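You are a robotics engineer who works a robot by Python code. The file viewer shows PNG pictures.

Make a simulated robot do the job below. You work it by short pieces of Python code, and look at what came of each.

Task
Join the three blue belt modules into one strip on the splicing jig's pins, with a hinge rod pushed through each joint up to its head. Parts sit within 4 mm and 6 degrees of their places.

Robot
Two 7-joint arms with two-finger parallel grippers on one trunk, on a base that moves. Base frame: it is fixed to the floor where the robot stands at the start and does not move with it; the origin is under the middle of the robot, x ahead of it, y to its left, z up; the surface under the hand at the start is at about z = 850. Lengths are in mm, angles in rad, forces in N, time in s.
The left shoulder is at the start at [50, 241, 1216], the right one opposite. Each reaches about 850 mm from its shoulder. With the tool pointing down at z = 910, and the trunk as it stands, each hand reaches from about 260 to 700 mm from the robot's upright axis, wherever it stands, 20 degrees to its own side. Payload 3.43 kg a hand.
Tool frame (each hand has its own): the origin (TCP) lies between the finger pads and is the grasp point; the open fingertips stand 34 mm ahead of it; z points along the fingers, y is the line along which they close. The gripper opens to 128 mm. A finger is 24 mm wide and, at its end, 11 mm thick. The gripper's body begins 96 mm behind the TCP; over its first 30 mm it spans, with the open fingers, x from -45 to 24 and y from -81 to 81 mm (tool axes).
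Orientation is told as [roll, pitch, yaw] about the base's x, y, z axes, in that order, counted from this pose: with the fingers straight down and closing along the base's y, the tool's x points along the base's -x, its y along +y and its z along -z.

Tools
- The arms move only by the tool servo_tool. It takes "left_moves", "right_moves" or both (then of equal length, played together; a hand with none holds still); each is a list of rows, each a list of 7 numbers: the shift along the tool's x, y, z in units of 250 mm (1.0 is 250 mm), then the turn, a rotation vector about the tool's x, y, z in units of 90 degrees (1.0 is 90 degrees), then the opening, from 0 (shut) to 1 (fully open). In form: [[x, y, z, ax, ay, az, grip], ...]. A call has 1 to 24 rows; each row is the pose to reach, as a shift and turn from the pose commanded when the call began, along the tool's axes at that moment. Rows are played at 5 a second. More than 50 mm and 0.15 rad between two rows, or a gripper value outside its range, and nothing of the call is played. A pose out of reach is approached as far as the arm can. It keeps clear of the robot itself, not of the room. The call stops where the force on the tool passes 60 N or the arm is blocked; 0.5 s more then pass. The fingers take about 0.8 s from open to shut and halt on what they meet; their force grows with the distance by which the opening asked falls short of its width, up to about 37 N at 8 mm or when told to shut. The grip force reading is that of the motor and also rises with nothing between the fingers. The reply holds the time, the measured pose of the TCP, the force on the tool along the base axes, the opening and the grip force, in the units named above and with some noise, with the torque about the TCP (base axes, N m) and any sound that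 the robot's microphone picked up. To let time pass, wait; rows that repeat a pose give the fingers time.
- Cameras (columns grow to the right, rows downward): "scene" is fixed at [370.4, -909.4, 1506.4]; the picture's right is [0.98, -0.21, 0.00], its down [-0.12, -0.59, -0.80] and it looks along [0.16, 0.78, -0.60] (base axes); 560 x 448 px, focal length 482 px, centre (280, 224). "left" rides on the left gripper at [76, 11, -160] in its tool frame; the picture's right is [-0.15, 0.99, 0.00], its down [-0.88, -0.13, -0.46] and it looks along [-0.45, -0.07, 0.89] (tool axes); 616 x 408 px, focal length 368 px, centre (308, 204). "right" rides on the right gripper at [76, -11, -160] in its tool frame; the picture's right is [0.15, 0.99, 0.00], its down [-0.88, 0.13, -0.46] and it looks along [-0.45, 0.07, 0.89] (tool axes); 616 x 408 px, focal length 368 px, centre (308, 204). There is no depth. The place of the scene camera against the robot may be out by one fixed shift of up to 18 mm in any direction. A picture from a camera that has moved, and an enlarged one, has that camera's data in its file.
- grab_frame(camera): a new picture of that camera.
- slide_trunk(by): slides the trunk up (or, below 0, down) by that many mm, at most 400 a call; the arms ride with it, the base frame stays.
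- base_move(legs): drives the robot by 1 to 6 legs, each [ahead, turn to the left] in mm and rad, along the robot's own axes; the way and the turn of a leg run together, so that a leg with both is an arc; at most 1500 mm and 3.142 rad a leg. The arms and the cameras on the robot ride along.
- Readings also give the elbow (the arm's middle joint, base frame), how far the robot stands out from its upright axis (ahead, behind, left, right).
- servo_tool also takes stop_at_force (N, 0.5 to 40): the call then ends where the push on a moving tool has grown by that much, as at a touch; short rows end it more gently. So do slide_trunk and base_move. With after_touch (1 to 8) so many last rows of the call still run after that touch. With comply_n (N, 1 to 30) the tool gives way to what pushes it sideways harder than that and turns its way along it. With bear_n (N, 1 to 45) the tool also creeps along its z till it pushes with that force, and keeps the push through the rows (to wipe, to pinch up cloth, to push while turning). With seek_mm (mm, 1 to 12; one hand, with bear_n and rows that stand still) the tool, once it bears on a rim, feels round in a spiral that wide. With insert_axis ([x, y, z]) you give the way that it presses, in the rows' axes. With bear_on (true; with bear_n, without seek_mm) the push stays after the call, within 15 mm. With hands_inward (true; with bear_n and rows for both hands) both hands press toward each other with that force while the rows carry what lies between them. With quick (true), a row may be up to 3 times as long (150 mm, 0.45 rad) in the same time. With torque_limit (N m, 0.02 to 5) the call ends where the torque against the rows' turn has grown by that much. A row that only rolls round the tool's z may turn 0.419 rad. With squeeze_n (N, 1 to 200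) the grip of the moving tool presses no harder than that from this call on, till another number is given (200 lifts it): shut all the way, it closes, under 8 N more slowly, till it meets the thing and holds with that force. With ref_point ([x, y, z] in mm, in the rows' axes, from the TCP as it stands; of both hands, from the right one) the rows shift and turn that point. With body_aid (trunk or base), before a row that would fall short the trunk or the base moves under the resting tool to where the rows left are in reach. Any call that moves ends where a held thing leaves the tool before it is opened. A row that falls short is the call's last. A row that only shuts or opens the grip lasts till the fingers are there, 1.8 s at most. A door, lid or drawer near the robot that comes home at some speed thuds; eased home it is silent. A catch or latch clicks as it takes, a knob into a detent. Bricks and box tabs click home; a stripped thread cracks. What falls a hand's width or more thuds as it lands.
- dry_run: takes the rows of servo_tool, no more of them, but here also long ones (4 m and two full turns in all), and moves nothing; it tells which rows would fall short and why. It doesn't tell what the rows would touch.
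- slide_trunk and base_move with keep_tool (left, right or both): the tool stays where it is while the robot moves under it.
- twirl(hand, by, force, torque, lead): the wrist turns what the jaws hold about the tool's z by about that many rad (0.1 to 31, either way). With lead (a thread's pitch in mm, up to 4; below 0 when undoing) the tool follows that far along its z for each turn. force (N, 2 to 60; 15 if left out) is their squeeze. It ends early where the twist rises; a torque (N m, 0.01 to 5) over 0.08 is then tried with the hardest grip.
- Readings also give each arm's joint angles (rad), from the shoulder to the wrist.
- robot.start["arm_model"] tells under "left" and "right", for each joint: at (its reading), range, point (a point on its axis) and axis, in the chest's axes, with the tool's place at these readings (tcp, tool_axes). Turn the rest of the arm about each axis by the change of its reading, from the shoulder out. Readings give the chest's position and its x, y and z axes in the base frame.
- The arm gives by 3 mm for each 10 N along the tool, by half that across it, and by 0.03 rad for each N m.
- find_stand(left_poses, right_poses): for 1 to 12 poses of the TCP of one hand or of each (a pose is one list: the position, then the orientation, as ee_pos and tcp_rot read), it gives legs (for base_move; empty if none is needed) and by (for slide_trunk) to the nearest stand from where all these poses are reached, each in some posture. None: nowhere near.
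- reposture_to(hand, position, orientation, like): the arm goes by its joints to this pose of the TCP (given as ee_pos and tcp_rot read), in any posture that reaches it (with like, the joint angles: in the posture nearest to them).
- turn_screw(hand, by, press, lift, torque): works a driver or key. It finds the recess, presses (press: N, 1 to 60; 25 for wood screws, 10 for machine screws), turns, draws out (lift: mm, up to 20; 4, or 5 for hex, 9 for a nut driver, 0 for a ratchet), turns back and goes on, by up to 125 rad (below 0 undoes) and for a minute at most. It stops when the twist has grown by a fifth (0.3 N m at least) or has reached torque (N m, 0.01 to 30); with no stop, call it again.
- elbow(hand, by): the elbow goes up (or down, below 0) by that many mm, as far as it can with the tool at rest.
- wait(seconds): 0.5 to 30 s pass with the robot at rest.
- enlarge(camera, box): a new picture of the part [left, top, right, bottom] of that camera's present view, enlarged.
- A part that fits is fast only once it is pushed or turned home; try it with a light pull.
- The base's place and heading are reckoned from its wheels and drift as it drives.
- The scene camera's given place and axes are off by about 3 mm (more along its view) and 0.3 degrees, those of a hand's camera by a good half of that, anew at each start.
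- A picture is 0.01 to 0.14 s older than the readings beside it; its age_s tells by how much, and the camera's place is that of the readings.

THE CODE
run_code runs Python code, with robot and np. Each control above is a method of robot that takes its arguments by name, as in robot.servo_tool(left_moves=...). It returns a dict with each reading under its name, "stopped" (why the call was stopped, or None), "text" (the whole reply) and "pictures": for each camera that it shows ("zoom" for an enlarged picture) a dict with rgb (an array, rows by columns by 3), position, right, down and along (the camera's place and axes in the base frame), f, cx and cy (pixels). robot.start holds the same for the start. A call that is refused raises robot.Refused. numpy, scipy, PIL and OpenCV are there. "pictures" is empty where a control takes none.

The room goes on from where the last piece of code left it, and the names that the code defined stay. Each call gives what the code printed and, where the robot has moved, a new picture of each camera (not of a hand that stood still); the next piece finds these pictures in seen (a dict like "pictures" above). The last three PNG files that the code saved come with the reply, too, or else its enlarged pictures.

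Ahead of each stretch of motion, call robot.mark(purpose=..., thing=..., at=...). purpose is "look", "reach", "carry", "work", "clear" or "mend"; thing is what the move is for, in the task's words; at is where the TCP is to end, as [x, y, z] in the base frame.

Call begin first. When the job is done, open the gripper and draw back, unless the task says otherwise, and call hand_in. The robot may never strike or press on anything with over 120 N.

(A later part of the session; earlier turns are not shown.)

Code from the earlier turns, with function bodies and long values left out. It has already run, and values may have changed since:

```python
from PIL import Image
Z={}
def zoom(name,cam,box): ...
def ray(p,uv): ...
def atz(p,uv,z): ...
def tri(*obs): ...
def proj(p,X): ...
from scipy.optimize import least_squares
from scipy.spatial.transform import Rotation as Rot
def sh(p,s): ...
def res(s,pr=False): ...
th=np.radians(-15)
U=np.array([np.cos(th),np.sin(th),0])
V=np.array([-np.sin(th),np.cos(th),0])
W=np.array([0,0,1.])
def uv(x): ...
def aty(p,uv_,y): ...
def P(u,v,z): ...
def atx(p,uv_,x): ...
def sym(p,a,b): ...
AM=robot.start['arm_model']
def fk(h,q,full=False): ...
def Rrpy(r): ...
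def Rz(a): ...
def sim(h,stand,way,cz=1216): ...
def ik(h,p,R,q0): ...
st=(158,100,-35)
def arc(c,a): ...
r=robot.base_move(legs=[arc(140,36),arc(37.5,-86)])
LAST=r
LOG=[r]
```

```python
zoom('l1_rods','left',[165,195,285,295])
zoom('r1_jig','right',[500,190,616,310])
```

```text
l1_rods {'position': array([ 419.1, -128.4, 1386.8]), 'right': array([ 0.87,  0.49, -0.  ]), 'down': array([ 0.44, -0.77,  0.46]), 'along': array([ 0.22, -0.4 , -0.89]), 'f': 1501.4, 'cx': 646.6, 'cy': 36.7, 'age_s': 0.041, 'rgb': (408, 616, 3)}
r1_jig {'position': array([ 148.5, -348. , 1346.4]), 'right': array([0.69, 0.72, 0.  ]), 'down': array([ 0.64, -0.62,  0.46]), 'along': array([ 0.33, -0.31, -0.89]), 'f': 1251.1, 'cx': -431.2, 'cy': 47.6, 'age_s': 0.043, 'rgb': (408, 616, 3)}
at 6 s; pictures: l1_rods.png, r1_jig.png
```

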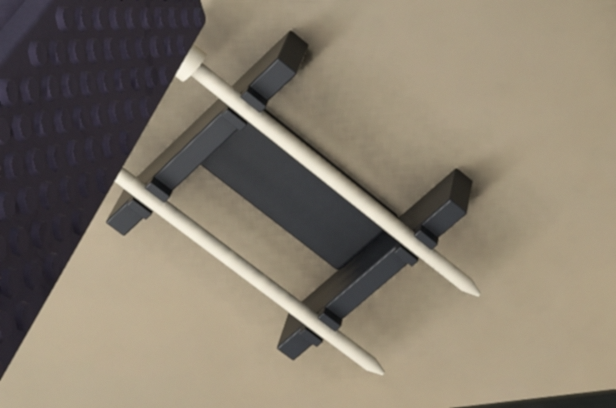

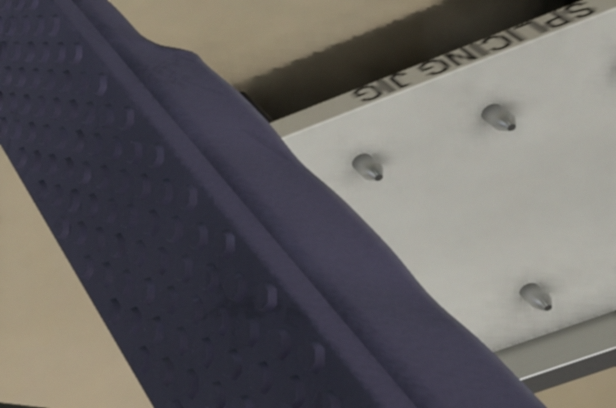

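```python
# view groups: name -> (camera, pose id)
def grp(n):
    k=n.split('_')[0]
    if k[0]=='s': return 's','s'
    return k[0],(k if len(k)>1 else k+'0')
O={}
def ob(pt,**kw):
    O.setdefault(pt,{}).update(kw)
ob('pn0',s_jig=(140,219),r_jig=(211,187),l1_jig=(217,215),r1_jig=(378,177))
ob('pn1',s_jig=(140,151),r_jig=(329,230),l1_jig=(278,163),r1_jig=(511,127))
ob('pn2',s_jig=(140,89),r_jig=(443,270),l1_jig=(341,109))
ob('pf0',s_jig=(350,227),l1_jig=(313,309),r1_jig=(548,308))
ob('pf1',s_jig=(340.5,158),l1_jig=(373,264))
ob('pf2',s_jig=(331,96),l1_jig=(436,216))
ob('c0',s_jig=(84,308),r_jig=(119,77),l_jig=(68,125),l1_jig=(138,230))
ob('c1',s_jig=(93,51),r_jig=(573,243),l_jig=(495,166),l1_jig=(374,21))
ob('A0',s_mods=(141.5,163.5),l_mods=(387.5,151.5))
ob('A1',s_mods=(158.5,82.5),l_mods=(543.5,174.5),r_mods=(577,245))
ob('B0',s_mods=(355,340),l_mods=(85.5,279.5),r_mods=(97.5,240.5),l1_B=(232,154.5))
ob('Bc0',s_mods=(313,363),l1_B=(126,153))
ob('Bc0b',s_mods=(313,388),l1_B=(101,153),l_mods=(58,237),r_mods=(79,189))
ob('Bc1',s_mods=(378,372),l1_B=(161,258))
ob('t0',s_rods=(521,284),r_rods=(185,376),r1_rods=(308,395),l1_rods=(383,373))
ob('t1',s_rods=(515,137),r1_rods=(437.5,347),l1_rods=(478.5,294))
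ob('h0',s_rods=(72,262),r_rods=(233,60),r1_rods=(160.5,128))
ob('h1',s_rods=(95,118),r_rods=(379,119),r1_rods=(301,67))
CAL={}
def cam(n,C=None):
    C=CAL if C is None else C
    p=Z[n];c,g=grp(n)
    A=np.stack([p['right'],p['down'],p['along']],1);o=np.array(p['position'],float)
    m=C.get(c,np.zeros(6))
    o=o+A@m[:3];A=A@Rot.from_rotvec(m[3:]).as_matrix()
    if c!='s':
        e=C.get(g,np.zeros(6));o=o+e[:3];A=Rot.from_rotvec(e[3:]).as_matrix()@A
    if c=='s' or g in('l0','r0'):
        d=C.get('d',np.zeros(3));H=Rz(d[2]);o=H@o+np.array([d[0],d[1],0]);A=H@A
    return dict(position=o,right=A[:,0],down=A[:,1],along=A[:,2],f=p['f'],cx=p['cx'],cy=p['cy'],rgb=p['rgb'])
PT={}
def ba(pr=True):
    views=sorted({n for o in O.values() for n in o})
    sig={'s':np.r_[[12]*3,[.005]*3],'l':np.r_[[1.7]*3,[.003]*3],'r':np.r_[[1.7]*3,[.003]*3],'d':np.array([10,10,.03])}
    for n in views:
        c,g=grp(n)
        if c!='s': sig[g]=np.r_[[.4]*3,[.001]*3]
    keys=list(sig);pts=[k for k in O if len(O[k])>1]
    x0=np.concatenate([np.zeros(len(sig[k])) for k in keys]+[tri(*[(cam(n),u) for n,u in O[k].items()])[0] for k in pts])
    def un(x):
        C={};i=0
        for k in keys: C[k]=x[i:i+len(sig[k])]*sig[k];i+=len(sig[k])
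        return C,dict(zip(pts,x[i:].reshape(-1,3))),i
    def f(x):
        C,Q,i=un(x);cs={n:cam(n,C) for n in views};r=[x[:i]]
        for k in pts:
            for n,u in O[k].items(): r.append((proj(cs[n],Q[k])-u)/1.0)
        return np.concatenate(r)
    s=least_squares(f,x0);C,Q,i=un(s.x);CAL.update(C);PT.update(Q)
    if pr:
        for k in ('s','l','r'): print(k,C[k][:3],C[k][3:]*1000)
        print('d',C['d']*[1,1,1000],'cost',s.cost)
        for k in pts: print(k,uv(Q[k]),[round(float(np.linalg.norm(proj(cam(n),Q[k])-u)),1) for n,u in O[k].items()])
ba()
zt=PT['B0'][2]
for n,p in [('s_mods',(390,240.5)),('s_mod3',(137.5,178.5)),('s_mod3',(417.5,222))]: print(uv(atz(cam(n),p,zt)))
```

```text
s [-13.3   -3.32 -15.23] [-10.58  40.58 -39.37]
l [-0.72  0.02 -2.3 ] [-10.6    4.46  -9.73]
r [0.83 0.08 2.62] [ -7.6  -16.68   0.65]
d [-16.92  -5.61  -4.53] cost 2432.690377044219
pn0 [ 629.13 -155.02  920.09] [5.9, 5.6, 6.7, 11.3]
pn1 [ 630.59 -103.94  919.05] [8.0, 6.5, 9.7, 13.8]
pn2 [629.87 -48.9  919.78] [1.6, 3.6, 4.3]
pf0 [ 731.77 -125.34  919.39] [28.2, 38.3, 35.1]
pf1 [730.57 -99.16 923.66] [1.2, 1.5]
pf2 [730.76 -47.55 922.98] [1.2, 1.4]
c0 [ 602.86 -202.12  908.39] [2.5, 1.5, 2.8, 3.7]
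c1 [605.12  -0.08 906.35] [1.1, 2.1, 1.2, 2.9]
A0 [538.81 350.63 853.77] [0.5, 0.6]
A1 [545.48 454.7  851.65] [1.6, 1.6, 2.8]
B0 [657.84 169.83 861.63] [1.9, 1.9, 3.0, 0.8]
Bc0 [636.29 148.68 861.36] [0.7, 0.4]
Bc0b [637.32 148.48 844.88] [1.5, 0.5, 1.7, 1.9]
Bc1 [667.94 140.66 863.54] [1.4, 0.8]
t0 [ 661.67 -406.1   877.77] [6.1, 0.6, 9.9, 3.1]
t1 [ 662.59 -345.23  877.47] [6.3, 9.5, 3.4]
h0 [ 504.12 -404.93  874.4 ] [1.8, 1.4, 3.4]
h1 [ 505.21 -343.82  874.04] [2.4, 1.4, 3.8]
[680.03 272.11 861.63]
[901.78 235.82 861.63]
[1005.83  218.79  861.63]
at 6 s; pictures: none, as the robot has not moved
```

```python
O['pf1']['r1_jig']=O['pf0'].pop('r1_jig');CAL.clear()
ba()
zt=PT['B0'][2]
for n,p in [('s_mods',(390,240.5)),('s_mod3',(137.5,178.5)),('s_mod3',(417.5,222))]: print(uv(atz(cam(n),p,zt)))
```

```text
s [ 8.24 -2.19  4.97] [-0.98  7.71 -0.29]
l [ 0.12  1.59 -0.35] [ 1.03  1.94 -0.48]
r [ 0.27 -1.58  0.32] [ 0.27  0.11 -1.87]
d [ -0.28   7.51 -24.77] cost 22.179741397861413
pn0 [ 624.76 -145.22  926.56] [0.1, 0.5, 0.8, 0.2]
pn1 [626.43 -94.57 926.17] [0.2, 1.3, 2.1, 0.3]
pn2 [627.65 -44.26 925.96] [0.4, 1.5, 2.5]
pf0 [ 724.03 -148.17  926.59] [0.4, 0.5]
pf1 [725.67 -96.99 926.36] [0.4, 0.7, 0.4]
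pf2 [726.9  -46.24 925.26] [0.2, 0.3]
c0 [ 598.26 -193.22  914.68] [0.5, 1.2, 0.8, 1.6]
c1 [603.89   4.47 913.22] [0.9, 0.6, 1.3, 1.7]
A0 [543.81 346.43 868.98] [0.2, 0.3]
A1 [550.77 445.89 868.54] [0.5, 0.6, 1.1]
B0 [656.99 169.54 869.85] [0.6, 0.5, 0.2, 0.6]
Bc0 [635.41 148.82 869.66] [0.8, 0.5]
Bc0b [635.96 148.7  854.44] [0.5, 0.7, 0.7, 0.6]
Bc1 [666.81 140.91 870.19] [0.1, 0.1]
t0 [ 652.17 -392.37  884.36] [0.3, 0.1, 0.8, 1.0]
t1 [ 653.93 -332.9   884.38] [0.1, 0.4, 0.3]
h0 [ 497.74 -388.54  885.23] [0.2, 0.3, 0.5]
h1 [ 499.43 -329.08  884.71] [0.3, 0.8, 0.4]
[679.79 266.07 869.85]
[888.78 209.41 869.85]
[984.35 183.5  869.85]
at 6 s; pictures: none, as the robot has not moved
```

```python
b0=atz(cam('s_mods'),(355,340),zt);b1=atz(cam('s_mods'),(390,240.5),zt);cB=(b0+b1)/2;ax=(b1-b0)/np.linalg.norm(b1-b0);ay=np.cross(W,ax)
for p in [(126,153),(161,258),(245,210),(337,157),(425,107),(522,51),(213,101),(300,48),(232,154.5),(215,160),(248,148)]:
    x=atz(cam('l1_B'),p,zt)-cB;print(p,round(x@ax,1),round(x@ay,1))
from scipy.spatial.transform import Slerp
from scipy.ndimage import gaussian_filter1d
GR={'left':1.0,'right':1.0}
def pose(h): return np.array(LAST[h+'_ee_pos'],float),Rrpy(LAST[h+'_tcp_rot'])
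def Ry_(yaw_deg): return Rrpy([0,0,np.radians(yaw_deg)+th])
def mkrows(h,way,step=38,astep=0.115,n=None,blend=12,minrows=3):
    p0,Q0=pose(h);ps=[p0]+[np.array(w[0],float) for w in way];Qs=[Q0]+[w[1] for w in way];gs=[GR[h]]+[w[2] for w in way]
    L=[0]
    for i in range(len(way)):
        L.append(L[-1]+max(np.linalg.norm(ps[i+1]-ps[i]),Rot.from_matrix(Qs[i+1]@Qs[i].T).magnitude()*step/astep,1e-3))
    L=np.array(L);N=400;s=np.linspace(0,L[-1],N)
    X=np.stack([np.interp(s,L,np.array(ps)[:,k]) for k in range(3)],1)
    RV=(Rot.from_matrix(Q0).inv()*Slerp(L,Rot.from_matrix(Qs))(np.clip(s,0,L[-1]))).as_rotvec()
    Y=np.c_[X,RV]
    if len(way)>1 and blend>0:
        E=np.r_[2*Y[0]-Y[:0:-1],Y,2*Y[-1]-Y[-2::-1]]
        Y=gaussian_filter1d(E,blend/L[-1]*N,axis=0)[N-1:2*N-1]
    if n is None: n=int(min(24,max(minrows,np.ceil(L[-1]/step/0.8))))
    t=np.linspace(0,1,1001);v=np.minimum(1,np.minimum(t/0.15,(1-t)/0.25));c=np.cumsum(v);c/=c[-1]
    ss=np.interp(np.arange(1,n+1)/n,t,c)*L[-1];rows=[]
    for a in ss:
        y=np.array([np.interp(a,s,Y[:,k]) for k in range(6)])
        rows.append([float(x) for x in np.r_[Q0.T@(y[:3]-p0)/250,y[3:]/(np.pi/2),np.clip(np.interp(a,L,gs),0,1)]])
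    return rows
def rep(r,hs):
    print('t',r['time'],'stopped',r['stopped'])
    for h in hs:
        e=np.array(r[h+'_tcp_rot'])
        print(h,'uv',uv(np.array(r[h+'_ee_pos'])),'rp',e[:2]*1000,'yaw %.2f'%np.degrees(e[2]-th),'F',uv(np.array(r[h+'_wrist_force'])),'T',uv(np.array(r[h+'_torque'])),'gap',r[h+'_finger_gap'],'gf',r[h+'_grip_force'],'q',r[h+'_joint angles'])
    known=('time','left_','right_','trunk','robot x','stands','chest')
    for l in r['text'].split('\n'):
        if not l.startswith(known) or 'mean' in l: print('  >',l)
    print('chest',r['chest position'])
def servo(**kw):
    global LAST
    r=robot.servo_tool(**kw);LAST=r;LOG.append(r);hs=[h for h in('left','right') if h+'_moves' in kw]
    for h in hs: GR[h]=kw[h+'_moves'][-1][6]
    rep(r,hs);return r
def go(h,way,purpose,thing,opts={},**kw):
    rows=mkrows(h,way,**kw)
    robot.mark(purpose=purpose,thing=thing,at=[float(x) for x in way[-1][0]])
    return servo(**{h+'_moves':rows},**opts)
gB=cB-12.5*ax-31*ay;yB=np.degrees(np.arctan2(ax@V,ax@U))-90
print(uv(gB),yB)
wayB=[(np.r_[gB[:2],960],Ry_(yB),42/128)]
print(robot.dry_run(left_moves=mkrows('left',wayB))['text'])
print(robot.dry_run(left_moves=mkrows('left',[(P(917,170,890),Ry_(-105),.33)]))['text'])
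print(robot.dry_run(left_moves=mkrows('left',[(P(578,382,890),Ry_(-4),.33)]))['text'])
print(robot.dry_run(left_moves=mkrows('left',[(P(662,-178,950),Ry_(-92),.33)]))['text'])
print(robot.dry_run(right_moves=mkrows('right',[(P(492,-388,915),Ry_(-2),.33),(P(430,-65,950),Ry_(-2),.33),(P(590,-70,950),Ry_(-2),.33)]))['text'])
```

```text
(126, 153) -74.7 16.0
(161, 258) -75.0 -16.5
(245, 210) -50.5 -16.6
(337, 157) -24.4 -16.7
(425, 107) -0.1 -16.9
(522, 51) 26.0 -17.0
(213, 101) -49.9 16.0
(300, 48) -25.6 16.2
(232, 154.5) -49.4 -0.3
(215, 160) -53.9 0.8
(248, 148) -45.1 -1.1
[695.56 198.43 869.85] -13.382368682801015
every row is in reach
every row is in reach
left hand would fall short: row 10, 11, 12, 13, 14, 15 (row 10: joint 4 at its end (1 is at the shoulder); short by 25.0 mm and 0.017 rad; another posture of the arm reaches the last pose; with body_aid the robot looks for a place from which the rows are in reach)
every row is in reach
right hand would fall short: row 8, 9, 10, 11, 12, 13, 14, 15, 16, 17, 18, 19, 20, 21, 22, 23, 24 (row 8: joint 1, 2 at its end (1 is at the shoulder); short by 23.0 mm and 0.035 rad; no clear posture reaches the last pose from here; it does with the base 200.0 mm ahead and 0.0 to the left; it does with the tool turned by [0.244, -0.07, 0.0] rad about the base axes; with body_aid the robot looks for a place from which the rows are in reach)
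at 6 s; pictures: scene
```

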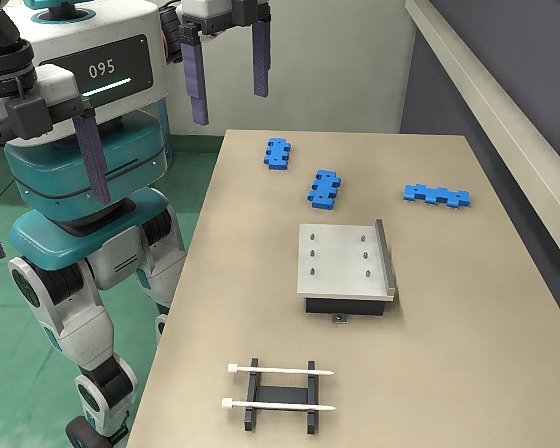

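```python
r=go('left',wayB,'reach','first blue belt module')
zoom('l2_full','left',[0,0,616,408])
```

```text
t 9.2 stopped None
left uv [696.74 197.04 959.9 ] rp [-3.  1.] yaw -13.53 F [ 0.35  0.61 -0.4 ] T [0.01 0.   0.02] gap 42.9 gf 0.0 q [1.669, 1.503, -1.74, 2.004, 1.55, -1.501, 0.915]
  > left joints allow a turn about the tool's z of: [3.84, -2.094]
chest [168.1, 39.0, 1215.7]
l2_full {'position': array([ 662.5,   57.4, 1119.5]), 'right': array([ 0.6,  0.8, -0. ]), 'down': array([ 0.71, -0.53,  0.46]), 'along': array([ 0.36, -0.28, -0.89]), 'f': 368.0, 'cx': 308.0, 'cy': 204.0, 'age_s': 0.03, 'rgb': (408, 616, 3)}
at 9 s; pictures: scene, left, l2_full.png
```

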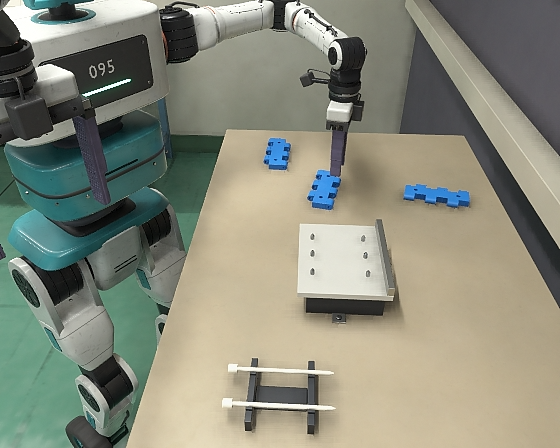

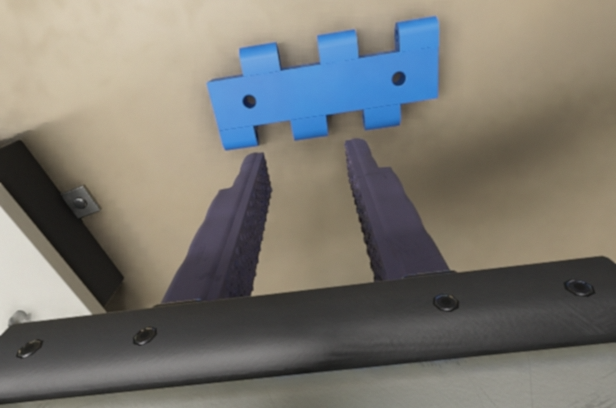

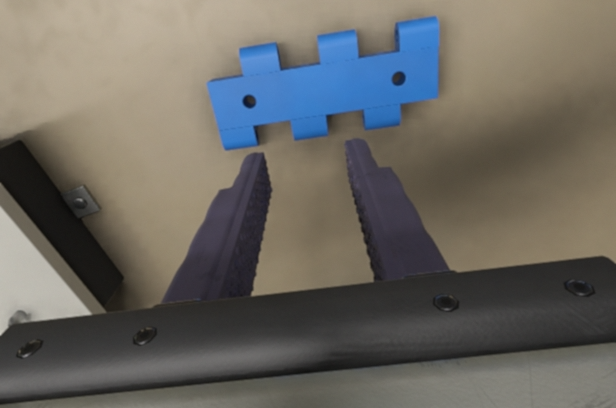

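```python
def zoom(name,c,box,save=True):
    p=robot.enlarge(camera=c,box=[int(round(b)) for b in box])['pictures']['zoom']; Z[name]=p
    if c!='scene': p['tool']=pose(c)
    if save: Image.fromarray(p['rgb']).save(name+'.png')
    return p
zoom('l2_B','left',[195,5,455,177])
zoom('l2_fing','left',[220,105,400,225])
zoom('s_f2','scene',[285,135,385,215])
```

```text
at 9 s; pictures: l2_B.png, l2_fing.png, s_f2.png
```

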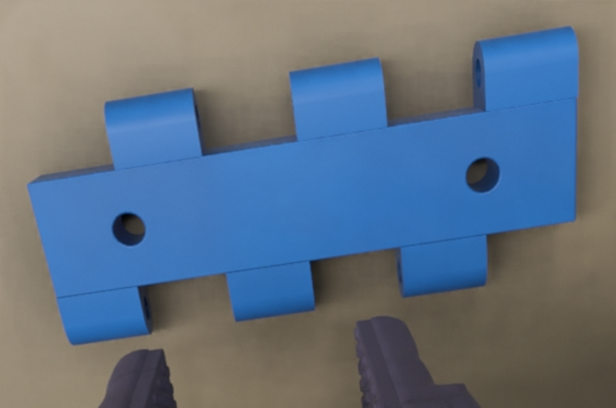

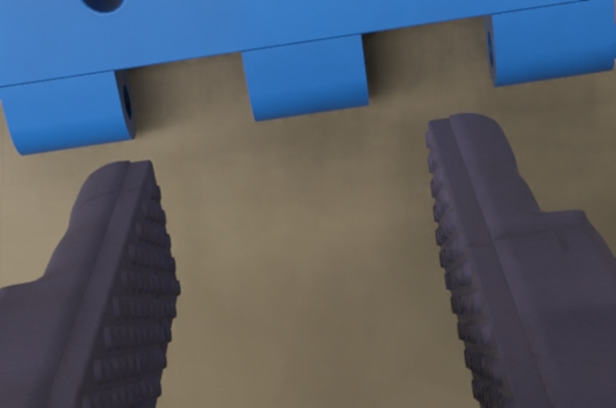

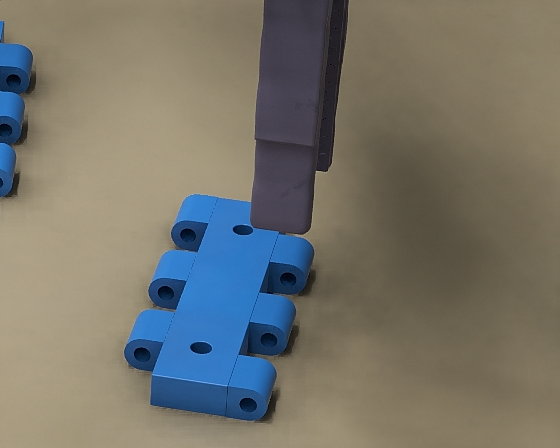

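```python
ob('B0',l2_B=(129,229.5));ob('B1',l2_B=(483,175),s_mods=(390,240.5));ob('Bc0',l2_B=(28,184));ob('Bc1',l2_B=(56,298));ob('Bc2',l2_B=(575.5,220),s_mods=(428,221))
ba()
zt=np.mean([PT[k][2] for k in('B0','B1','Bc0','Bc1','Bc2')])
c=cam('l2_B');b0=atz(c,(129,229.5),zt);b1=atz(c,(483,175),zt);cB=(b0+b1)/2;ax=(b1-b0)/np.linalg.norm(b1-b0);ay=np.cross(W,ax);print(np.linalg.norm(b1-b0))
for p in [(28,184),(56,298),(575.5,220),(577,97),(138,286),(225,272.5),(310,260),(399,247),(486,234),(114,170),(202,156),(297,141),(388,126),(486,111)]:
    x=atz(c,p,zt)-cB;print(p,round(x@ax,1),round(x@ay,1))
def tcam(n):
    c=cam(n);p,Q=Z[n]['tool']
    # camera in tool frame, mount correction only
    c=cam(n,{k:CAL[k] for k in('l','r')})
    return dict(c,position=Q.T@(c['position']-p),right=Q.T@c['right'],down=Q.T@c['down'],along=Q.T@c['along'])
t=tcam('l2_fing');print(t['position'])
for p in [(151,161),(428,122),(177,292),(442,262),(130,162),(449,118)]: print(atz(t,p,34))
p,Q=pose('left')
for x in (12,-12):
  for y in (-21.5,-32,21.5): print(x,y,proj(cam('s_f2'),p+Q@[x,y,34]))
```

```text
s [ 8.55 -0.69  1.99] [-0.75  8.59 -0.41]
l [ 0.9   1.27 -0.5 ] [0.37 2.7  0.23]
r [ 0.1  -1.6   0.31] [ 0.17 -0.1  -1.27]
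d [  0.39   7.91 -24.89] cost 22.884115675629438
pn0 [ 626.65 -144.93  924.66] [0.2, 0.6, 0.8, 0.2]
pn1 [628.37 -94.05 924.28] [0.2, 1.3, 2.1, 0.3]
pn2 [629.62 -43.52 924.08] [0.5, 1.5, 2.6]
pf0 [ 726.4  -147.98  924.75] [0.4, 0.5]
pf1 [728.07 -96.55 924.49] [0.4, 0.7, 0.4]
pf2 [729.35 -45.57 923.43] [0.2, 0.3]
c0 [ 600.03 -193.11  912.63] [0.4, 1.1, 0.7, 1.6]
c1 [605.78   5.44 911.3 ] [1.0, 0.5, 1.2, 1.7]
A0 [545.74 348.97 866.92] [0.3, 0.3]
A1 [552.8  448.95 866.47] [0.5, 0.7, 1.1]
B0 [659.25 171.23 867.83] [0.5, 0.5, 0.3, 0.5, 0.1]
Bc0 [637.56 150.49 867.52] [0.7, 0.5, 0.1]
Bc0b [638.14 150.33 852.28] [0.4, 0.6, 0.6, 0.6]
Bc1 [669.11 142.51 868.09] [0.0, 0.1, 0.1]
t0 [ 654.06 -393.25  882.22] [0.3, 0.1, 0.7, 1.1]
t1 [ 655.86 -333.51  882.26] [0.0, 0.4, 0.4]
h0 [ 498.91 -389.3   883.03] [0.3, 0.3, 0.5]
h1 [ 500.65 -329.57  882.51] [0.3, 0.8, 0.5]
B1 [682.52 268.87 867.43] [0.3, 0.5]
Bc2 [704.24 289.95 867.41] [0.0, 0.1]
100.39414762688179
(28, 184) -75.3 16.4
(56, 298) -75.9 -16.3
(575.5, 220) 75.7 -16.2
(577, 97) 75.7 16.3
(138, 286) -51.2 -16.4
(225, 272.5) -25.2 -16.2
(310, 260) -0.2 -16.3
(399, 247) 25.6 -16.4
(486, 234) 50.4 -16.3
(114, 170) -50.7 16.5
(202, 156) -26.0 16.5
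(297, 141) 0.4 16.4
(388, 126) 25.2 16.6
(486, 111) 51.6 16.4
[  75.81   12.55 -160.58]
[ 12.54 -21.09  34.  ]
[12.46 24.24 34.  ]
[-11.23 -21.39  34.  ]
[-12.32  24.13  34.  ]
[ 12.87 -24.51  34.  ]
[12.62 27.64 34.  ]
12 -21.5 [258.71 221.38]
12 -32 [254.26 234.09]
12 21.5 [276.26 171.19]
-12 -21.5 [316.21 229.44]
-12 -32 [312.17 242.27]
-12 21.5 [332.17 178.8 ]
at 9 s; pictures: none, as the robot has not moved
```

```python
zoom('s_f2b','scene',[318,150,358,182])
zoom('s_fr','scene',[75,175,125,215]);Z['s_fr']['tool']=pose('right');Z['s_f2b']['tool']=pose('left')
a=zoom('r1_fa','right',[140,115,240,181],False);b=zoom('r1_fb','right',[385,150,485,216],False)
Image.fromarray(np.concatenate([a['rgb'],b['rgb']],0)).save('rf.png')
```

```text
at 9 s; pictures: s_f2b.png, s_fr.png, rf.png
```

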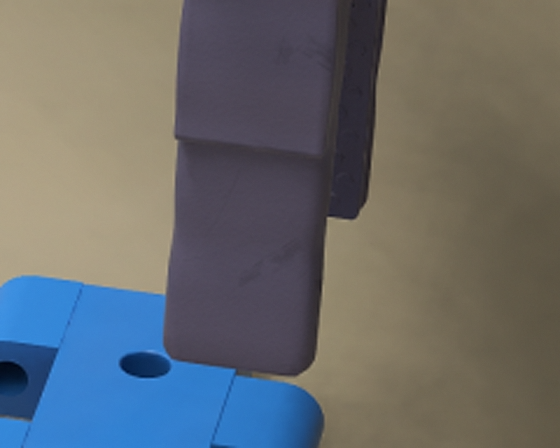

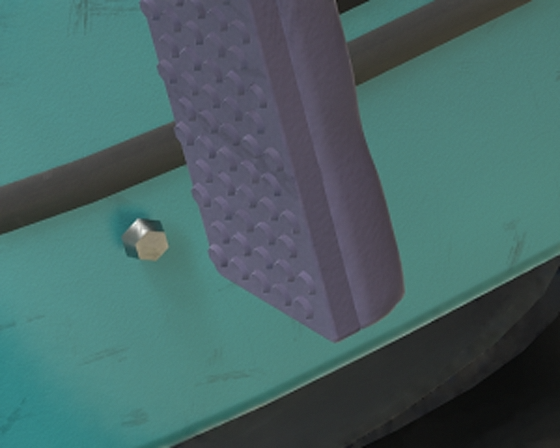

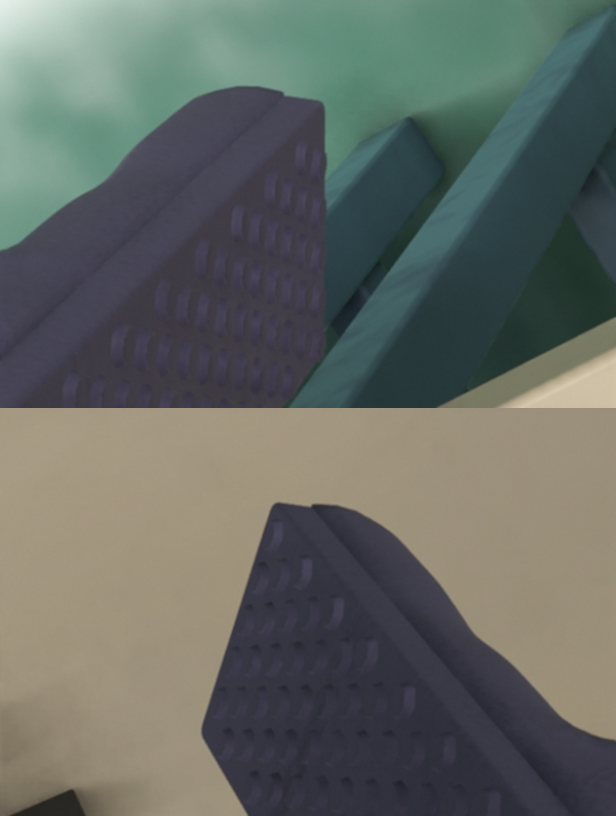

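```python
Z['l_leg']['tool']=(np.array(robot.start['left_ee_pos']),Rrpy(robot.start['left_tcp_rot']))
TP=[('l2_fing',(151,161),1,-1,42.9),('l2_fing',(428,122),1,1,42.9),('r1_fa',(323,101),1,-1,127.9),('r1_fb',(276,96),1,1,127.9),('r1_fb',(202,325),-1,1,127.9),
('s_fr',(218,271),1,1,127.9),('s_fr',(336,341),-1,1,127.9),('s_f2b',(355,219),-1,1,42.9),('l_leg',(250,215),1,1,127.8),('l_leg',(248,305),-1,1,127.8)]
def ba(pr=True,show=None):
    views=sorted({n for o in O.values() for n in o})
    sig={'s':np.r_[[12]*3,[.005]*3],'l':np.r_[[1.5]*3,[.003]*3],'r':np.r_[[1.5]*3,[.003]*3],'d':np.array([10,10,.03]),'pad':np.array([.5,.7,.5])}
    for n in views:
        c,g=grp(n)
        if c!='s': sig[g]=np.r_[[.4]*3,[.001]*3]
    keys=list(sig);pts=[k for k in O if len(O[k])>1]
    x0=np.concatenate([CAL.get(k,0*sig[k])/sig[k] for k in keys]+[tri(*[(cam(n),u) for n,u in O[k].items()])[0] for k in pts])
    def un(x):
        C={};i=0
        for k in keys: C[k]=x[i:i+len(sig[k])]*sig[k];i+=len(sig[k])
        return C,dict(zip(pts,x[i:].reshape(-1,3))),i
    def tp(C):
        r=[]
        for n,u,sx,sy,g in TP:
            c=cam(n,C) if n[0]=='s' else cam(n,{k:C[k] for k in 'lr'});p,Q=Z[n]['tool']
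            X=p+Q@[sx*(12+C['pad'][0]),sy*(g/2+1+C['pad'][1]),34+C['pad'][2]]
            r.append((proj(c,X)-u)*np.linalg.norm(X-c['position'])/c['f']/(.6 if n[0]=='s' else .25))
        return r
    def f(x):
        C,Q,i=un(x);cs={n:cam(n,C) for n in views};r=[x[:i]]+tp(C)
        for k in pts:
            for n,u in O[k].items(): r.append((proj(cs[n],Q[k])-u)/1.0)
        return np.concatenate(r)
    s=least_squares(f,x0);C,Q,i=un(s.x);CAL.update(C);PT.update(Q)
    if pr:
        for k in ('s','l','r'): print(k,C[k][:3],C[k][3:]*1000)
        print('d',C['d']*[1,1,1000],'pad',C['pad'],'cost',s.cost,np.array(tp(C)).ravel())
        for k in pts:
            if show is None or k.startswith(show): print(k,uv(Q[k]),[round(float(np.linalg.norm(proj(cam(n),Q[k])-u)),1) for n,u in O[k].items()])
ba()
print(tcam('l2_fing')['position'],tcam('r1_fa')['position'])
```

```text
s [11.49  1.53 -1.13] [-0.77  7.77 -1.23]
l [-1.24  1.57  3.  ] [-1.54  3.56  0.36]
r [-1.18 -0.4   1.33] [ 0.74 -1.27 -1.71]
d [ -0.86   7.22 -25.31] pad [-0.53  0.22 -0.37] cost 54.22873869230729 [ 0.7   0.68  3.73 -0.07 -0.88  1.11  0.09  0.19  1.   -1.19 -0.3  -0.04
 -0.1   0.11  0.88 -0.5  -3.51 -2.24 -1.3   1.63]
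pn0 [ 628.14 -147.36  922.52] [0.2, 0.7, 1.0, 0.1]
pn1 [629.79 -96.39 922.21] [0.1, 1.4, 2.1, 0.3]
pn2 [630.99 -45.83 922.17] [0.5, 1.4, 2.6]
pf0 [ 728.18 -150.48  922.65] [0.5, 0.8]
pf1 [729.77 -98.94 922.33] [0.5, 0.9, 0.3]
pf2 [731.   -47.97 921.51] [0.5, 0.6]
c0 [ 601.54 -195.62  910.27] [0.5, 0.9, 0.5, 1.6]
c1 [607.     3.07 909.57] [0.9, 0.2, 1.1, 1.9]
A0 [546.7  345.77 866.03] [0.1, 0.1]
A1 [553.67 445.4  865.8 ] [0.5, 0.8, 1.3]
B0 [660.5  168.67 866.29] [0.4, 0.6, 0.3, 0.4, 0.2]
Bc0 [638.91 147.98 865.8 ] [0.8, 0.3, 0.2]
Bc0b [639.37 147.74 850.78] [0.4, 0.8, 0.6, 1.0]
Bc1 [670.4  140.02 866.42] [0.1, 0.2, 0.2]
t0 [ 655.91 -396.51  879.63] [0.5, 0.8, 0.8, 1.4]
t1 [ 657.7  -336.46  879.64] [0.1, 0.3, 0.4]
h0 [ 500.09 -392.64  880.53] [0.4, 0.4, 0.9]
h1 [ 501.83 -332.62  880.01] [0.2, 0.8, 0.7]
B1 [683.6  265.75 866.41] [0.1, 0.3]
Bc2 [705.2  286.7  866.46] [0.2, 0.3]
[  74.28   10.15 -157.61] [  74.64  -11.98 -157.52]
at 9 s; pictures: none, as the robot has not moved
```

```python
def modpose(c,h0,h1,z):
    a=atz(c,h0,z);b=atz(c,h1,z);d=np.linalg.norm(b-a);ax=(b-a)/d
    return (a+b)/2,ax,np.cross(W,ax),d
def yawof(ax): return np.degrees(np.arctan2(ax@V,ax@U))
cB,ax,ay,d=modpose(cam('l2_B'),(129,229.5),(483,175),866.3)
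g=cB-12.6*ax-30.7*ay;y=yawof(ax)-90;print(uv(g),y,d)
g[2]=888.5
r=go('left',[(g+[0,0,25],Ry_(y),42/128),(g,Ry_(y),42/128)],'reach','first blue belt module',step=22,blend=5)
if r['stopped'] is None and abs(r['left_wrist_force'][2])<4:
    r=servo(left_moves=[[0,0,0,0,0,0,0]])
zoom('l3_B','left',[180,10,500,222])
```

```text
[699.06 197.87 866.3 ] -13.389641893697018 99.82403102068804
t 10.9 stopped None
left uv [697.98 195.51 900.2 ] rp [ 0. -4.] yaw -13.42 F [-1.28  2.45 25.4 ] T [ 0.17  0.24 -0.24] gap 42.8 gf 0.1 q [1.532, 1.461, -1.799, 1.958, 1.464, -1.325, 0.925]
  > left joints allow a turn about the tool's z of: [3.84, -1.92]
chest [165.1, 38.6, 1216.2]
at 11 s; pictures: scene, left, l3_B.png
```

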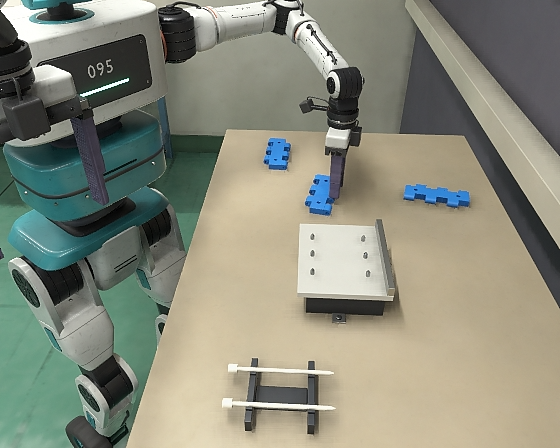

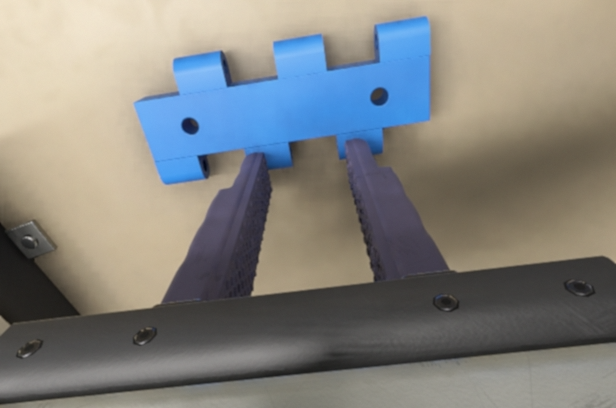

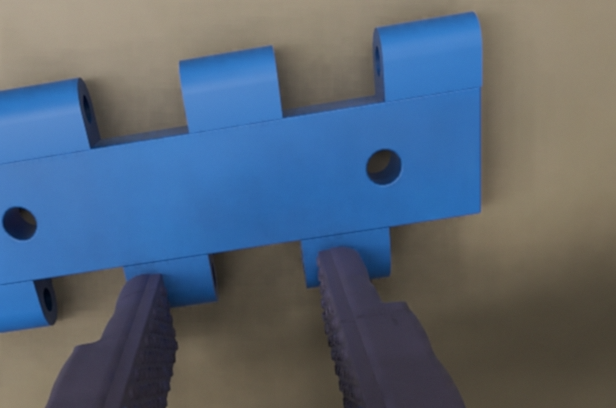

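```python
cB,ax,ay,d=modpose(cam('l3_B'),(20,223),(384,166.5),866.2)
gold=g.copy()
g=cB-12.6*ax-30.7*ay;y=yawof(ax)-90;print(uv(g),y,d)
p,Q=pose('left');off=np.array([0,0,p[2]-gold[2]])
g[2]=914
r=go('left',[(np.r_[p[:2],912]+off,Ry_(y),42/128),(g+off,Ry_(y),42/128)],'mend','first blue belt module',step=16,blend=3)
zoom('l4_B','left',[160,0,500,225])
zoom('s_all','scene',[240,120,490,240])
```

```text
[691.77 175.78 866.2 ] -13.081186697949661 99.31430873296893
t 12.0 stopped None
left uv [690.87 176.84 912.7 ] rp [-1. -2.] yaw -13.19 F [ 0.19  0.46 -0.9 ] T [0.02 0.01 0.  ] gap 42.8 gf 0.1 q [1.595, 1.426, -1.826, 1.991, 1.477, -1.36, 0.995]
  > left joints allow a turn about the tool's z of: [4.014, -1.92]
chest [168.1, 37.7, 1217.7]
at 12 s; pictures: scene, left, l4_B.png, s_all.png
```

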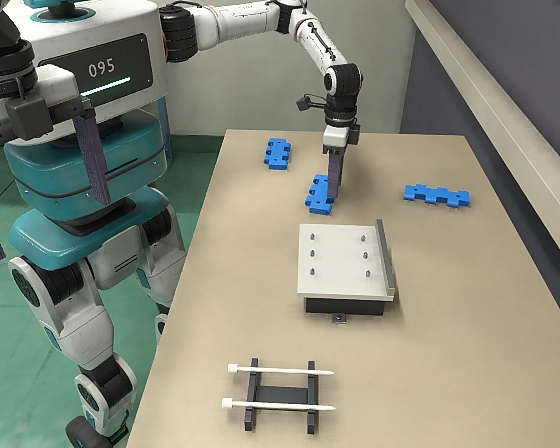

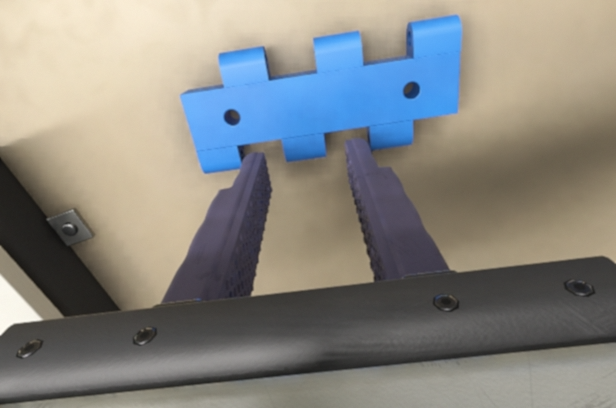

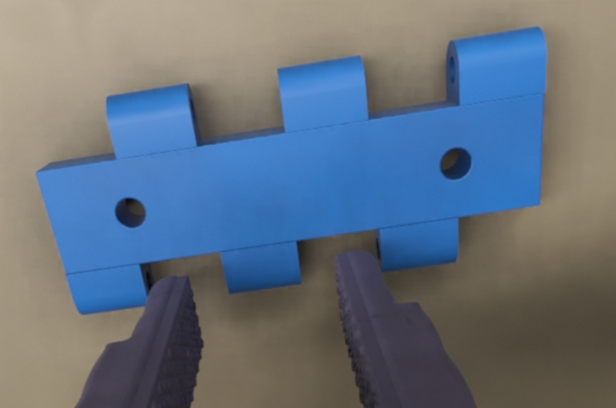

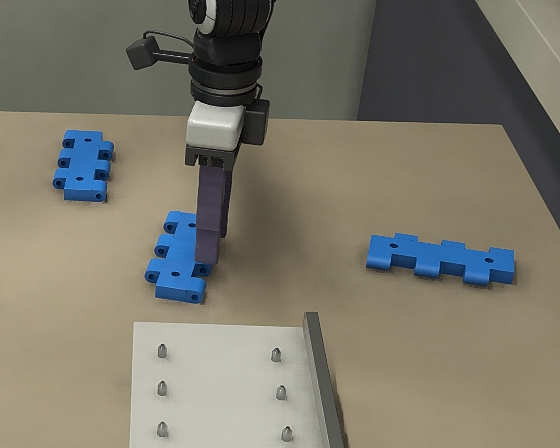

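```python
cB,ax,ay,d=modpose(cam('l4_B'),(130.5,212.5),(456,163.5),866.2)
g=cB-12.6*ax-30.7*ay;y=yawof(ax)-90;print(uv(g),y,d)
g[2]=888.5
r=go('left',[(g,Ry_(y),42/128)],'reach','first blue belt module',opts=dict(stop_at_force=6),step=10)
if r['stopped'] is None and abs(r['left_wrist_force'][2])<4:
    r=servo(left_moves=[[0,0,0,0,0,0,0]])
zoom('l5_B','left',[150,0,500,232])
```

```text
[691.51 175.94 866.2 ] -13.065446398551458 99.9858884781747
t 13.5 stopped None
left uv [692.04 177.87 890.3 ] rp [0. 7.] yaw -12.56 F [ 0.22  1.1  -0.3 ] T [-0.02 -0.01  0.01] gap 42.8 gf 0.0 q [1.543, 1.403, -1.847, 1.957, 1.457, -1.295, 0.997]
  > left joints allow a turn about the tool's z of: [4.014, -1.92]
chest [168.2, 37.6, 1217.8]
t 14.4 stopped None
left uv [692.09 178.09 890.2 ] rp [0. 7.] yaw -12.56 F [-0.05  0.19 -0.3 ] T [-0.02  0.   -0.01] gap 24.0 gf 37.2 q [1.543, 1.403, -1.847, 1.957, 1.457, -1.295, 0.997]
  > left_mean force: [0.26, -0.03, -0.01]
  > right_mean force: [0.07, 0.01, 0.2]
  > left joints allow a turn about the tool's z of: [4.014, -1.92]
chest [168.2, 37.7, 1217.8]
at 14 s; pictures: scene, left, l5_B.png
```

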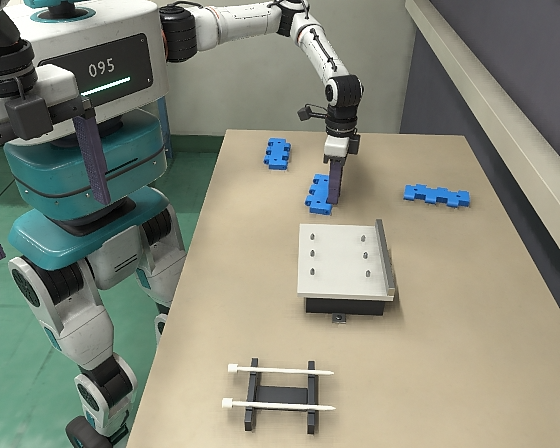

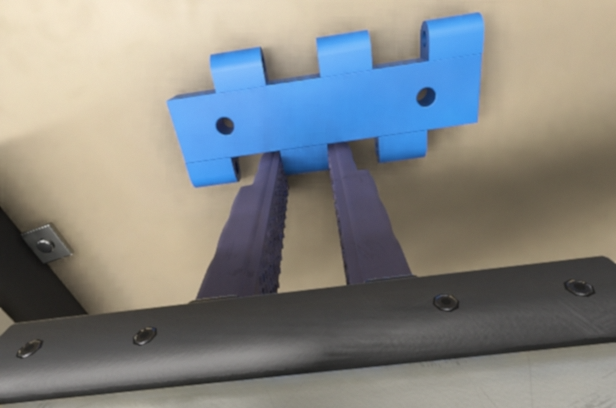

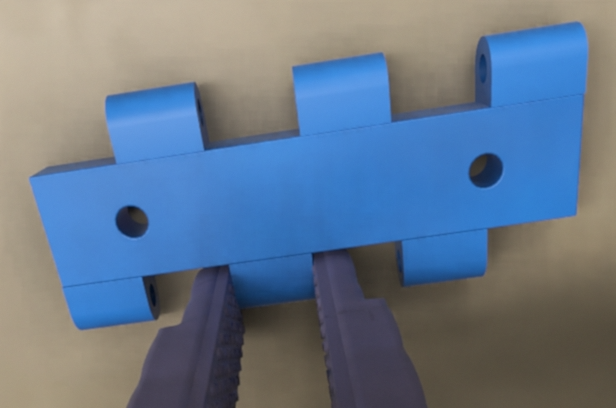

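```python
def inhand(n,h0,h1,z):
    c,ax,ay,d=modpose(cam(n),h0,h1,z);p,Q=Z[n]['tool']
    return Q.T@(c-p),Q.T@np.stack([ax,ay,W],1),d
mp,mR,d=inhand('l5_B',(132,221.5),(486.5,170.5),866.2);print(mp,mR,d)
def toolfor(c,Rm,mp,mR):
    Q=Rm@mR.T;return c-Q@mp,Q
jy=np.mean([yawof(PT['pf%d'%i]-PT['pn%d'%i]) for i in range(3)]);print(jy)
RJ=Rz(np.radians(jy)+th)
c2=(PT['pn2']+PT['pf2'])/2;c2[2]=922+12+15.5
pt,Qt=toolfor(c2,RJ,mp,mR);print(uv(pt))
p,Q=pose('left')
way=[(p+[0,0,35],Q,0),(P(685,130,990),Ry_(-50),0),(pt+25*V+[0,0,16],Qt,0),(pt,Qt,0)]
print(robot.dry_run(left_moves=mkrows('left',way))['text'])
r=go('left',way,'carry','first blue belt module')
zoom('l6_B','left',[150,0,500,232])
zoom('s_6','scene',[285,200,405,296])
```

```text
[31.17 11.22 24.22] [[-0.    1.    0.01]
 [ 1.    0.    0.  ]
 [-0.    0.01 -1.  ]] 99.53247586000342
-1.4913732966905233
[669.08 -77.98 973.5 ]
every row is in reach
t 18.5 stopped None
left uv [667.33 -79.18 973.6 ] rp [2. 3.] yaw -91.23 F [-0.16 -0.56 -0.4 ] T [-0.04 -0.02  0.05] gap 24.0 gf 37.5 q [1.667, 0.635, -1.721, 1.569, 1.644, -1.482, -0.021]
  > left joints allow a turn about the tool's z of: [2.967, -2.967]
chest [167.7, 38.0, 1214.8]
at 18 s; pictures: scene, left, l6_B.png, s_6.png
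```

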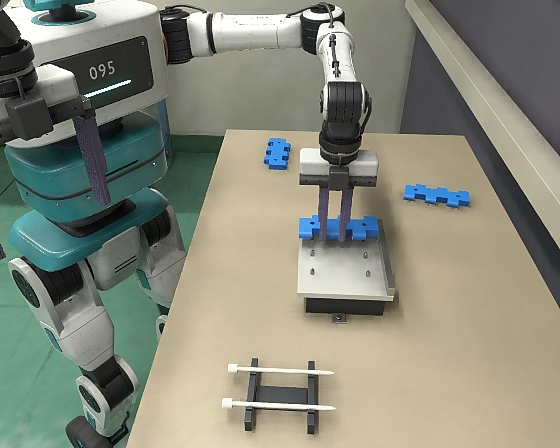

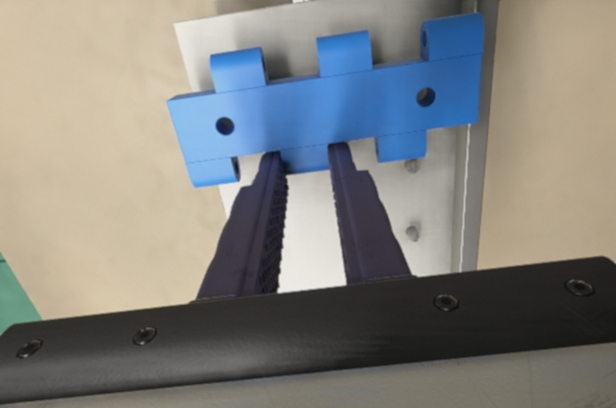

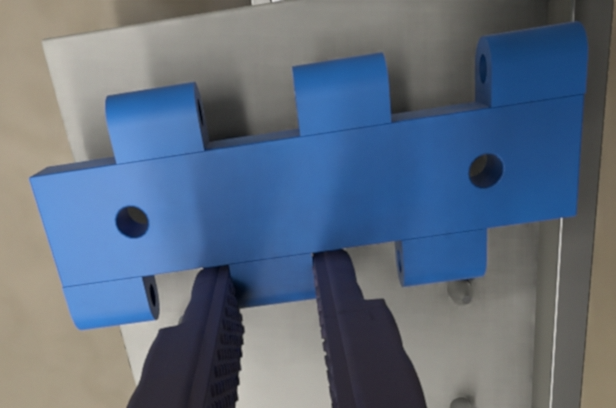

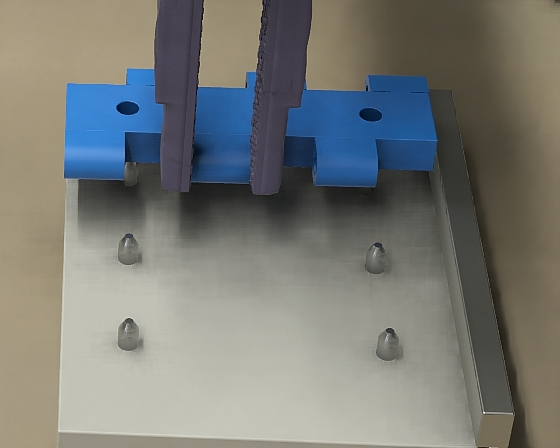

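```python
zoom('l6_p','left',[345,145,500,248])
zoom('s_6b','scene',[295,210,389,285])
```

```text
at 18 s; pictures: l6_p.png, s_6b.png
```

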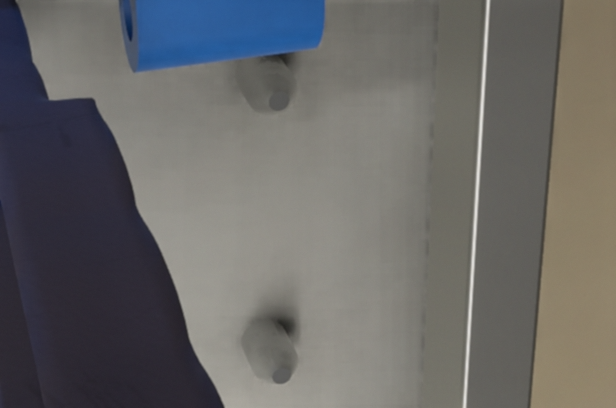

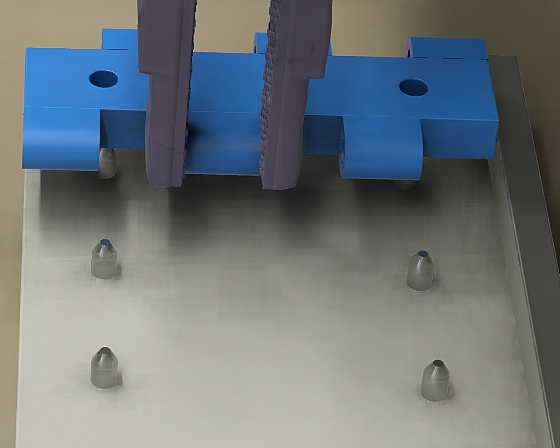

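```python
ob('pf1',l6_p=(279,100),s_6b=(423,253.5));ob('pf0',l6_p=(281.5,376),s_6b=(438,363));ob('pn1',s_6b=(105,242));ob('pn0',s_6b=(105,350.5));ob('c1',l6_B=(42,41))
ob('m0',l6_B=(132,221.7),s_6b=(103.5,79));ob('m1',l6_B=(486.5,170.7),s_6b=(413.7,87.5))
ob('m2',l6_B=(576.5,214.5),s_6b=(498.5,121));ob('m3',l6_B=(30,177),s_6b=(25.5,48))
ba(show=('p','c','m'))
def pingrid():
    X=np.array([PT[k] for k in('pn0','pn1','pn2','pf0','pf1','pf2')]);c=X.mean(0)
    def f(x):
        G=np.array([[a,b*x[3],0] for a in(-50,50) for b in(-1,0,1)])@Rz(x[2]+th).T+[x[0],x[1],c[2]];return (G-X)[:,:2].ravel()
    s=least_squares(f,[c[0],c[1],0,50]);return np.r_[s.x[:2],c[2]],np.degrees(s.x[2]),s.x[3],s.fun
jc,jy,pitch,e=pingrid();print(uv(jc),jy,pitch,e)
print(uv(PT['pn2']-PT['m0']),uv(PT['pf2']-PT['m1']))
```

```text
s [11.65  1.71 -1.56] [-0.58  7.39 -1.75]
l [-1.22  1.56  3.6 ] [-1.34  3.9   0.42]
r [-1.29 -0.28  1.52] [ 1.31 -0.74 -1.59]
d [ -0.59   7.57 -25.57] pad [-0.56  0.14 -0.44] cost 57.5988634337602 [ 0.38  0.7   3.34 -0.03 -0.9   1.15 -0.    0.22  0.94 -1.25 -0.27 -0.04
 -0.14  0.08  0.97 -0.09 -3.35 -2.29 -1.16  1.65]
pn0 [ 628.41 -146.88  922.13] [0.3, 0.6, 1.2, 0.2, 0.5]
pn1 [629.97 -95.92 921.95] [0.4, 1.3, 2.1, 0.3, 0.4]
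pn2 [631.01 -45.42 922.08] [0.5, 1.4, 2.6]
pf0 [ 728.32 -149.61  922.26] [0.6, 1.1, 0.2, 0.3]
pf1 [729.72 -98.68 922.29] [0.8, 0.8, 0.5, 0.2, 0.2]
pf2 [731.03 -47.54 921.4 ] [0.6, 0.7]
c0 [ 601.64 -195.14  909.95] [0.6, 0.8, 0.5, 1.6]
c1 [606.87   3.6  909.63] [0.9, 0.5, 1.1, 2.0, 0.6]
m0 [629.63 -46.54 949.32] [0.5, 0.6]
m1 [729.57 -48.92 950.01] [0.1, 0.1]
m2 [754.58 -65.54 949.85] [0.3, 0.4]
m3 [604.79 -29.74 948.76] [0.1, 0.2]
[679.74 -97.34 922.02] -1.4721229645395573 50.896458364046886 [ 0.03 -0.07 -0.24 -0.08  0.12  0.22  0.12  0.07  0.02  0.05 -0.05 -0.2 ]
[  1.38   1.11 -27.24] [  1.46   1.37 -28.61]
at 18 s; pictures: none, as the robot has not moved
```

```python
p,Q=pose('left');dl=P(1.4,1.25,0)
Q2=Rot.from_rotvec(V*0.004-W*0.002).as_matrix()@Q
r=go('left',[(p+dl+[0,0,-8],Q2,0),(p+dl+[0,0,-25.5],Q2,0)],'carry','first blue belt module',opts=dict(stop_at_force=7),step=4,blend=2)
zoom('l7_B','left',[150,0,500,232])
zoom('s_7','scene',[295,210,389,285])
```

```text
t 20.4 stopped None
left uv [669.46 -78.61 951.1 ] rp [-3. 10.] yaw -91.57 F [-0.08  0.7   3.8 ] T [ 0.02  0.13 -0.03] gap 24.0 gf 37.1 q [1.616, 0.628, -1.738, 1.546, 1.614, -1.442, -0.04]
  > left joints allow a turn about the tool's z of: [2.967, -2.967]
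chest [168.5, 37.8, 1217.5]
at 20 s; pictures: scene, left, l7_B.png, s_7.png
```

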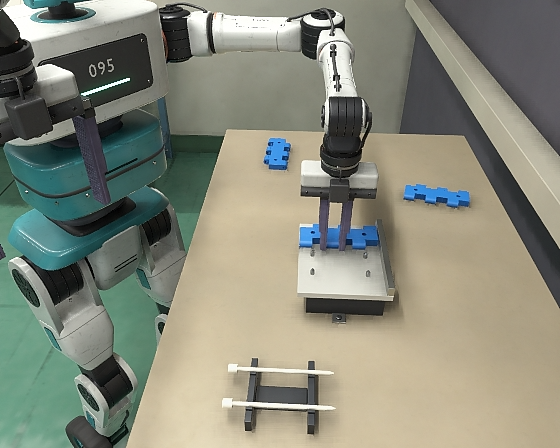

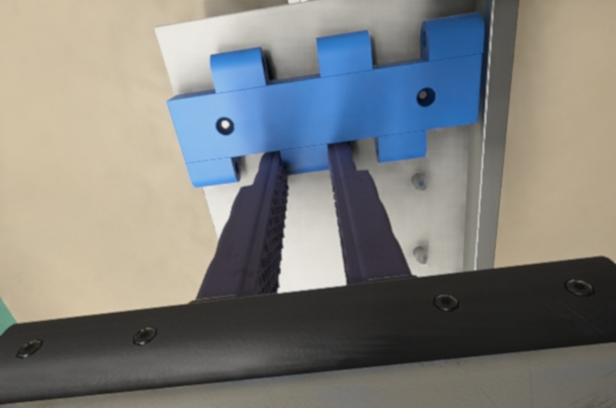

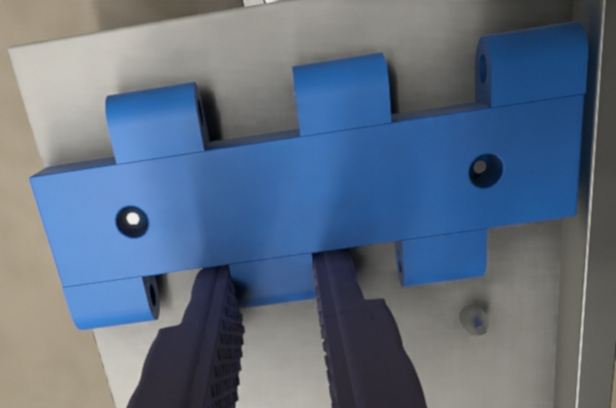

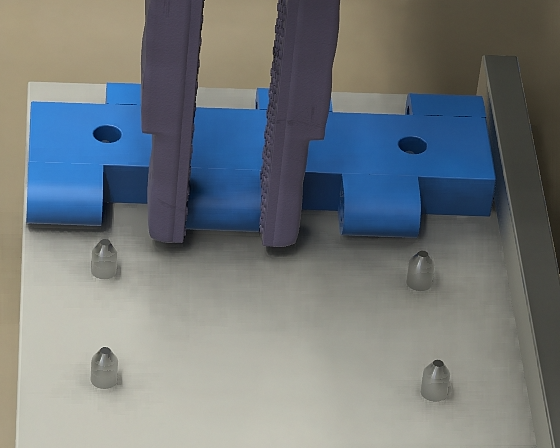

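```python
for a,b in [((132,221.7),(107,133.7)),((486.5,170.7),(412.5,145)),((576.5,214.5),(495,180)),((30,177),(30.5,101.5))]:
    x,e=tri((cam('l7_B'),a),(cam('s_7'),b));print(uv(x),e)
```

```text
[631.79 -46.97 927.37] [0.24, 0.24]
[731.29 -49.96 927.3 ] [0.32, 0.32]
[756.05 -66.69 926.73] [0.19, 0.19]
[607.15 -30.11 927.1 ] [0.04, 0.04]
at 20 s; pictures: none, as the robot has not moved
```

```python
p,Q=pose('left')
r=go('left',[(p+P(-0.4,0.5,-4),Q,0)],'work','first blue belt module',opts=dict(stop_at_force=8),step=2)
zoom('l8_B','left',[150,0,500,232])
zoom('s_8','scene',[295,210,389,285])
```

```text
t 21.2 stopped None
left uv [669.53 -78.49 951.1 ] rp [-3.  8.] yaw -91.57 F [ 1.64  0.85 11.6 ] T [ 0.11  0.34 -0.05] gap 24.0 gf 37.3 q [1.614, 0.63, -1.737, 1.546, 1.613, -1.442, -0.04]
  > left joints allow a turn about the tool's z of: [2.967, -2.967]
chest [168.2, 38.0, 1217.5]
at 21 s; pictures: scene, l8_B.png, s_8.png
```

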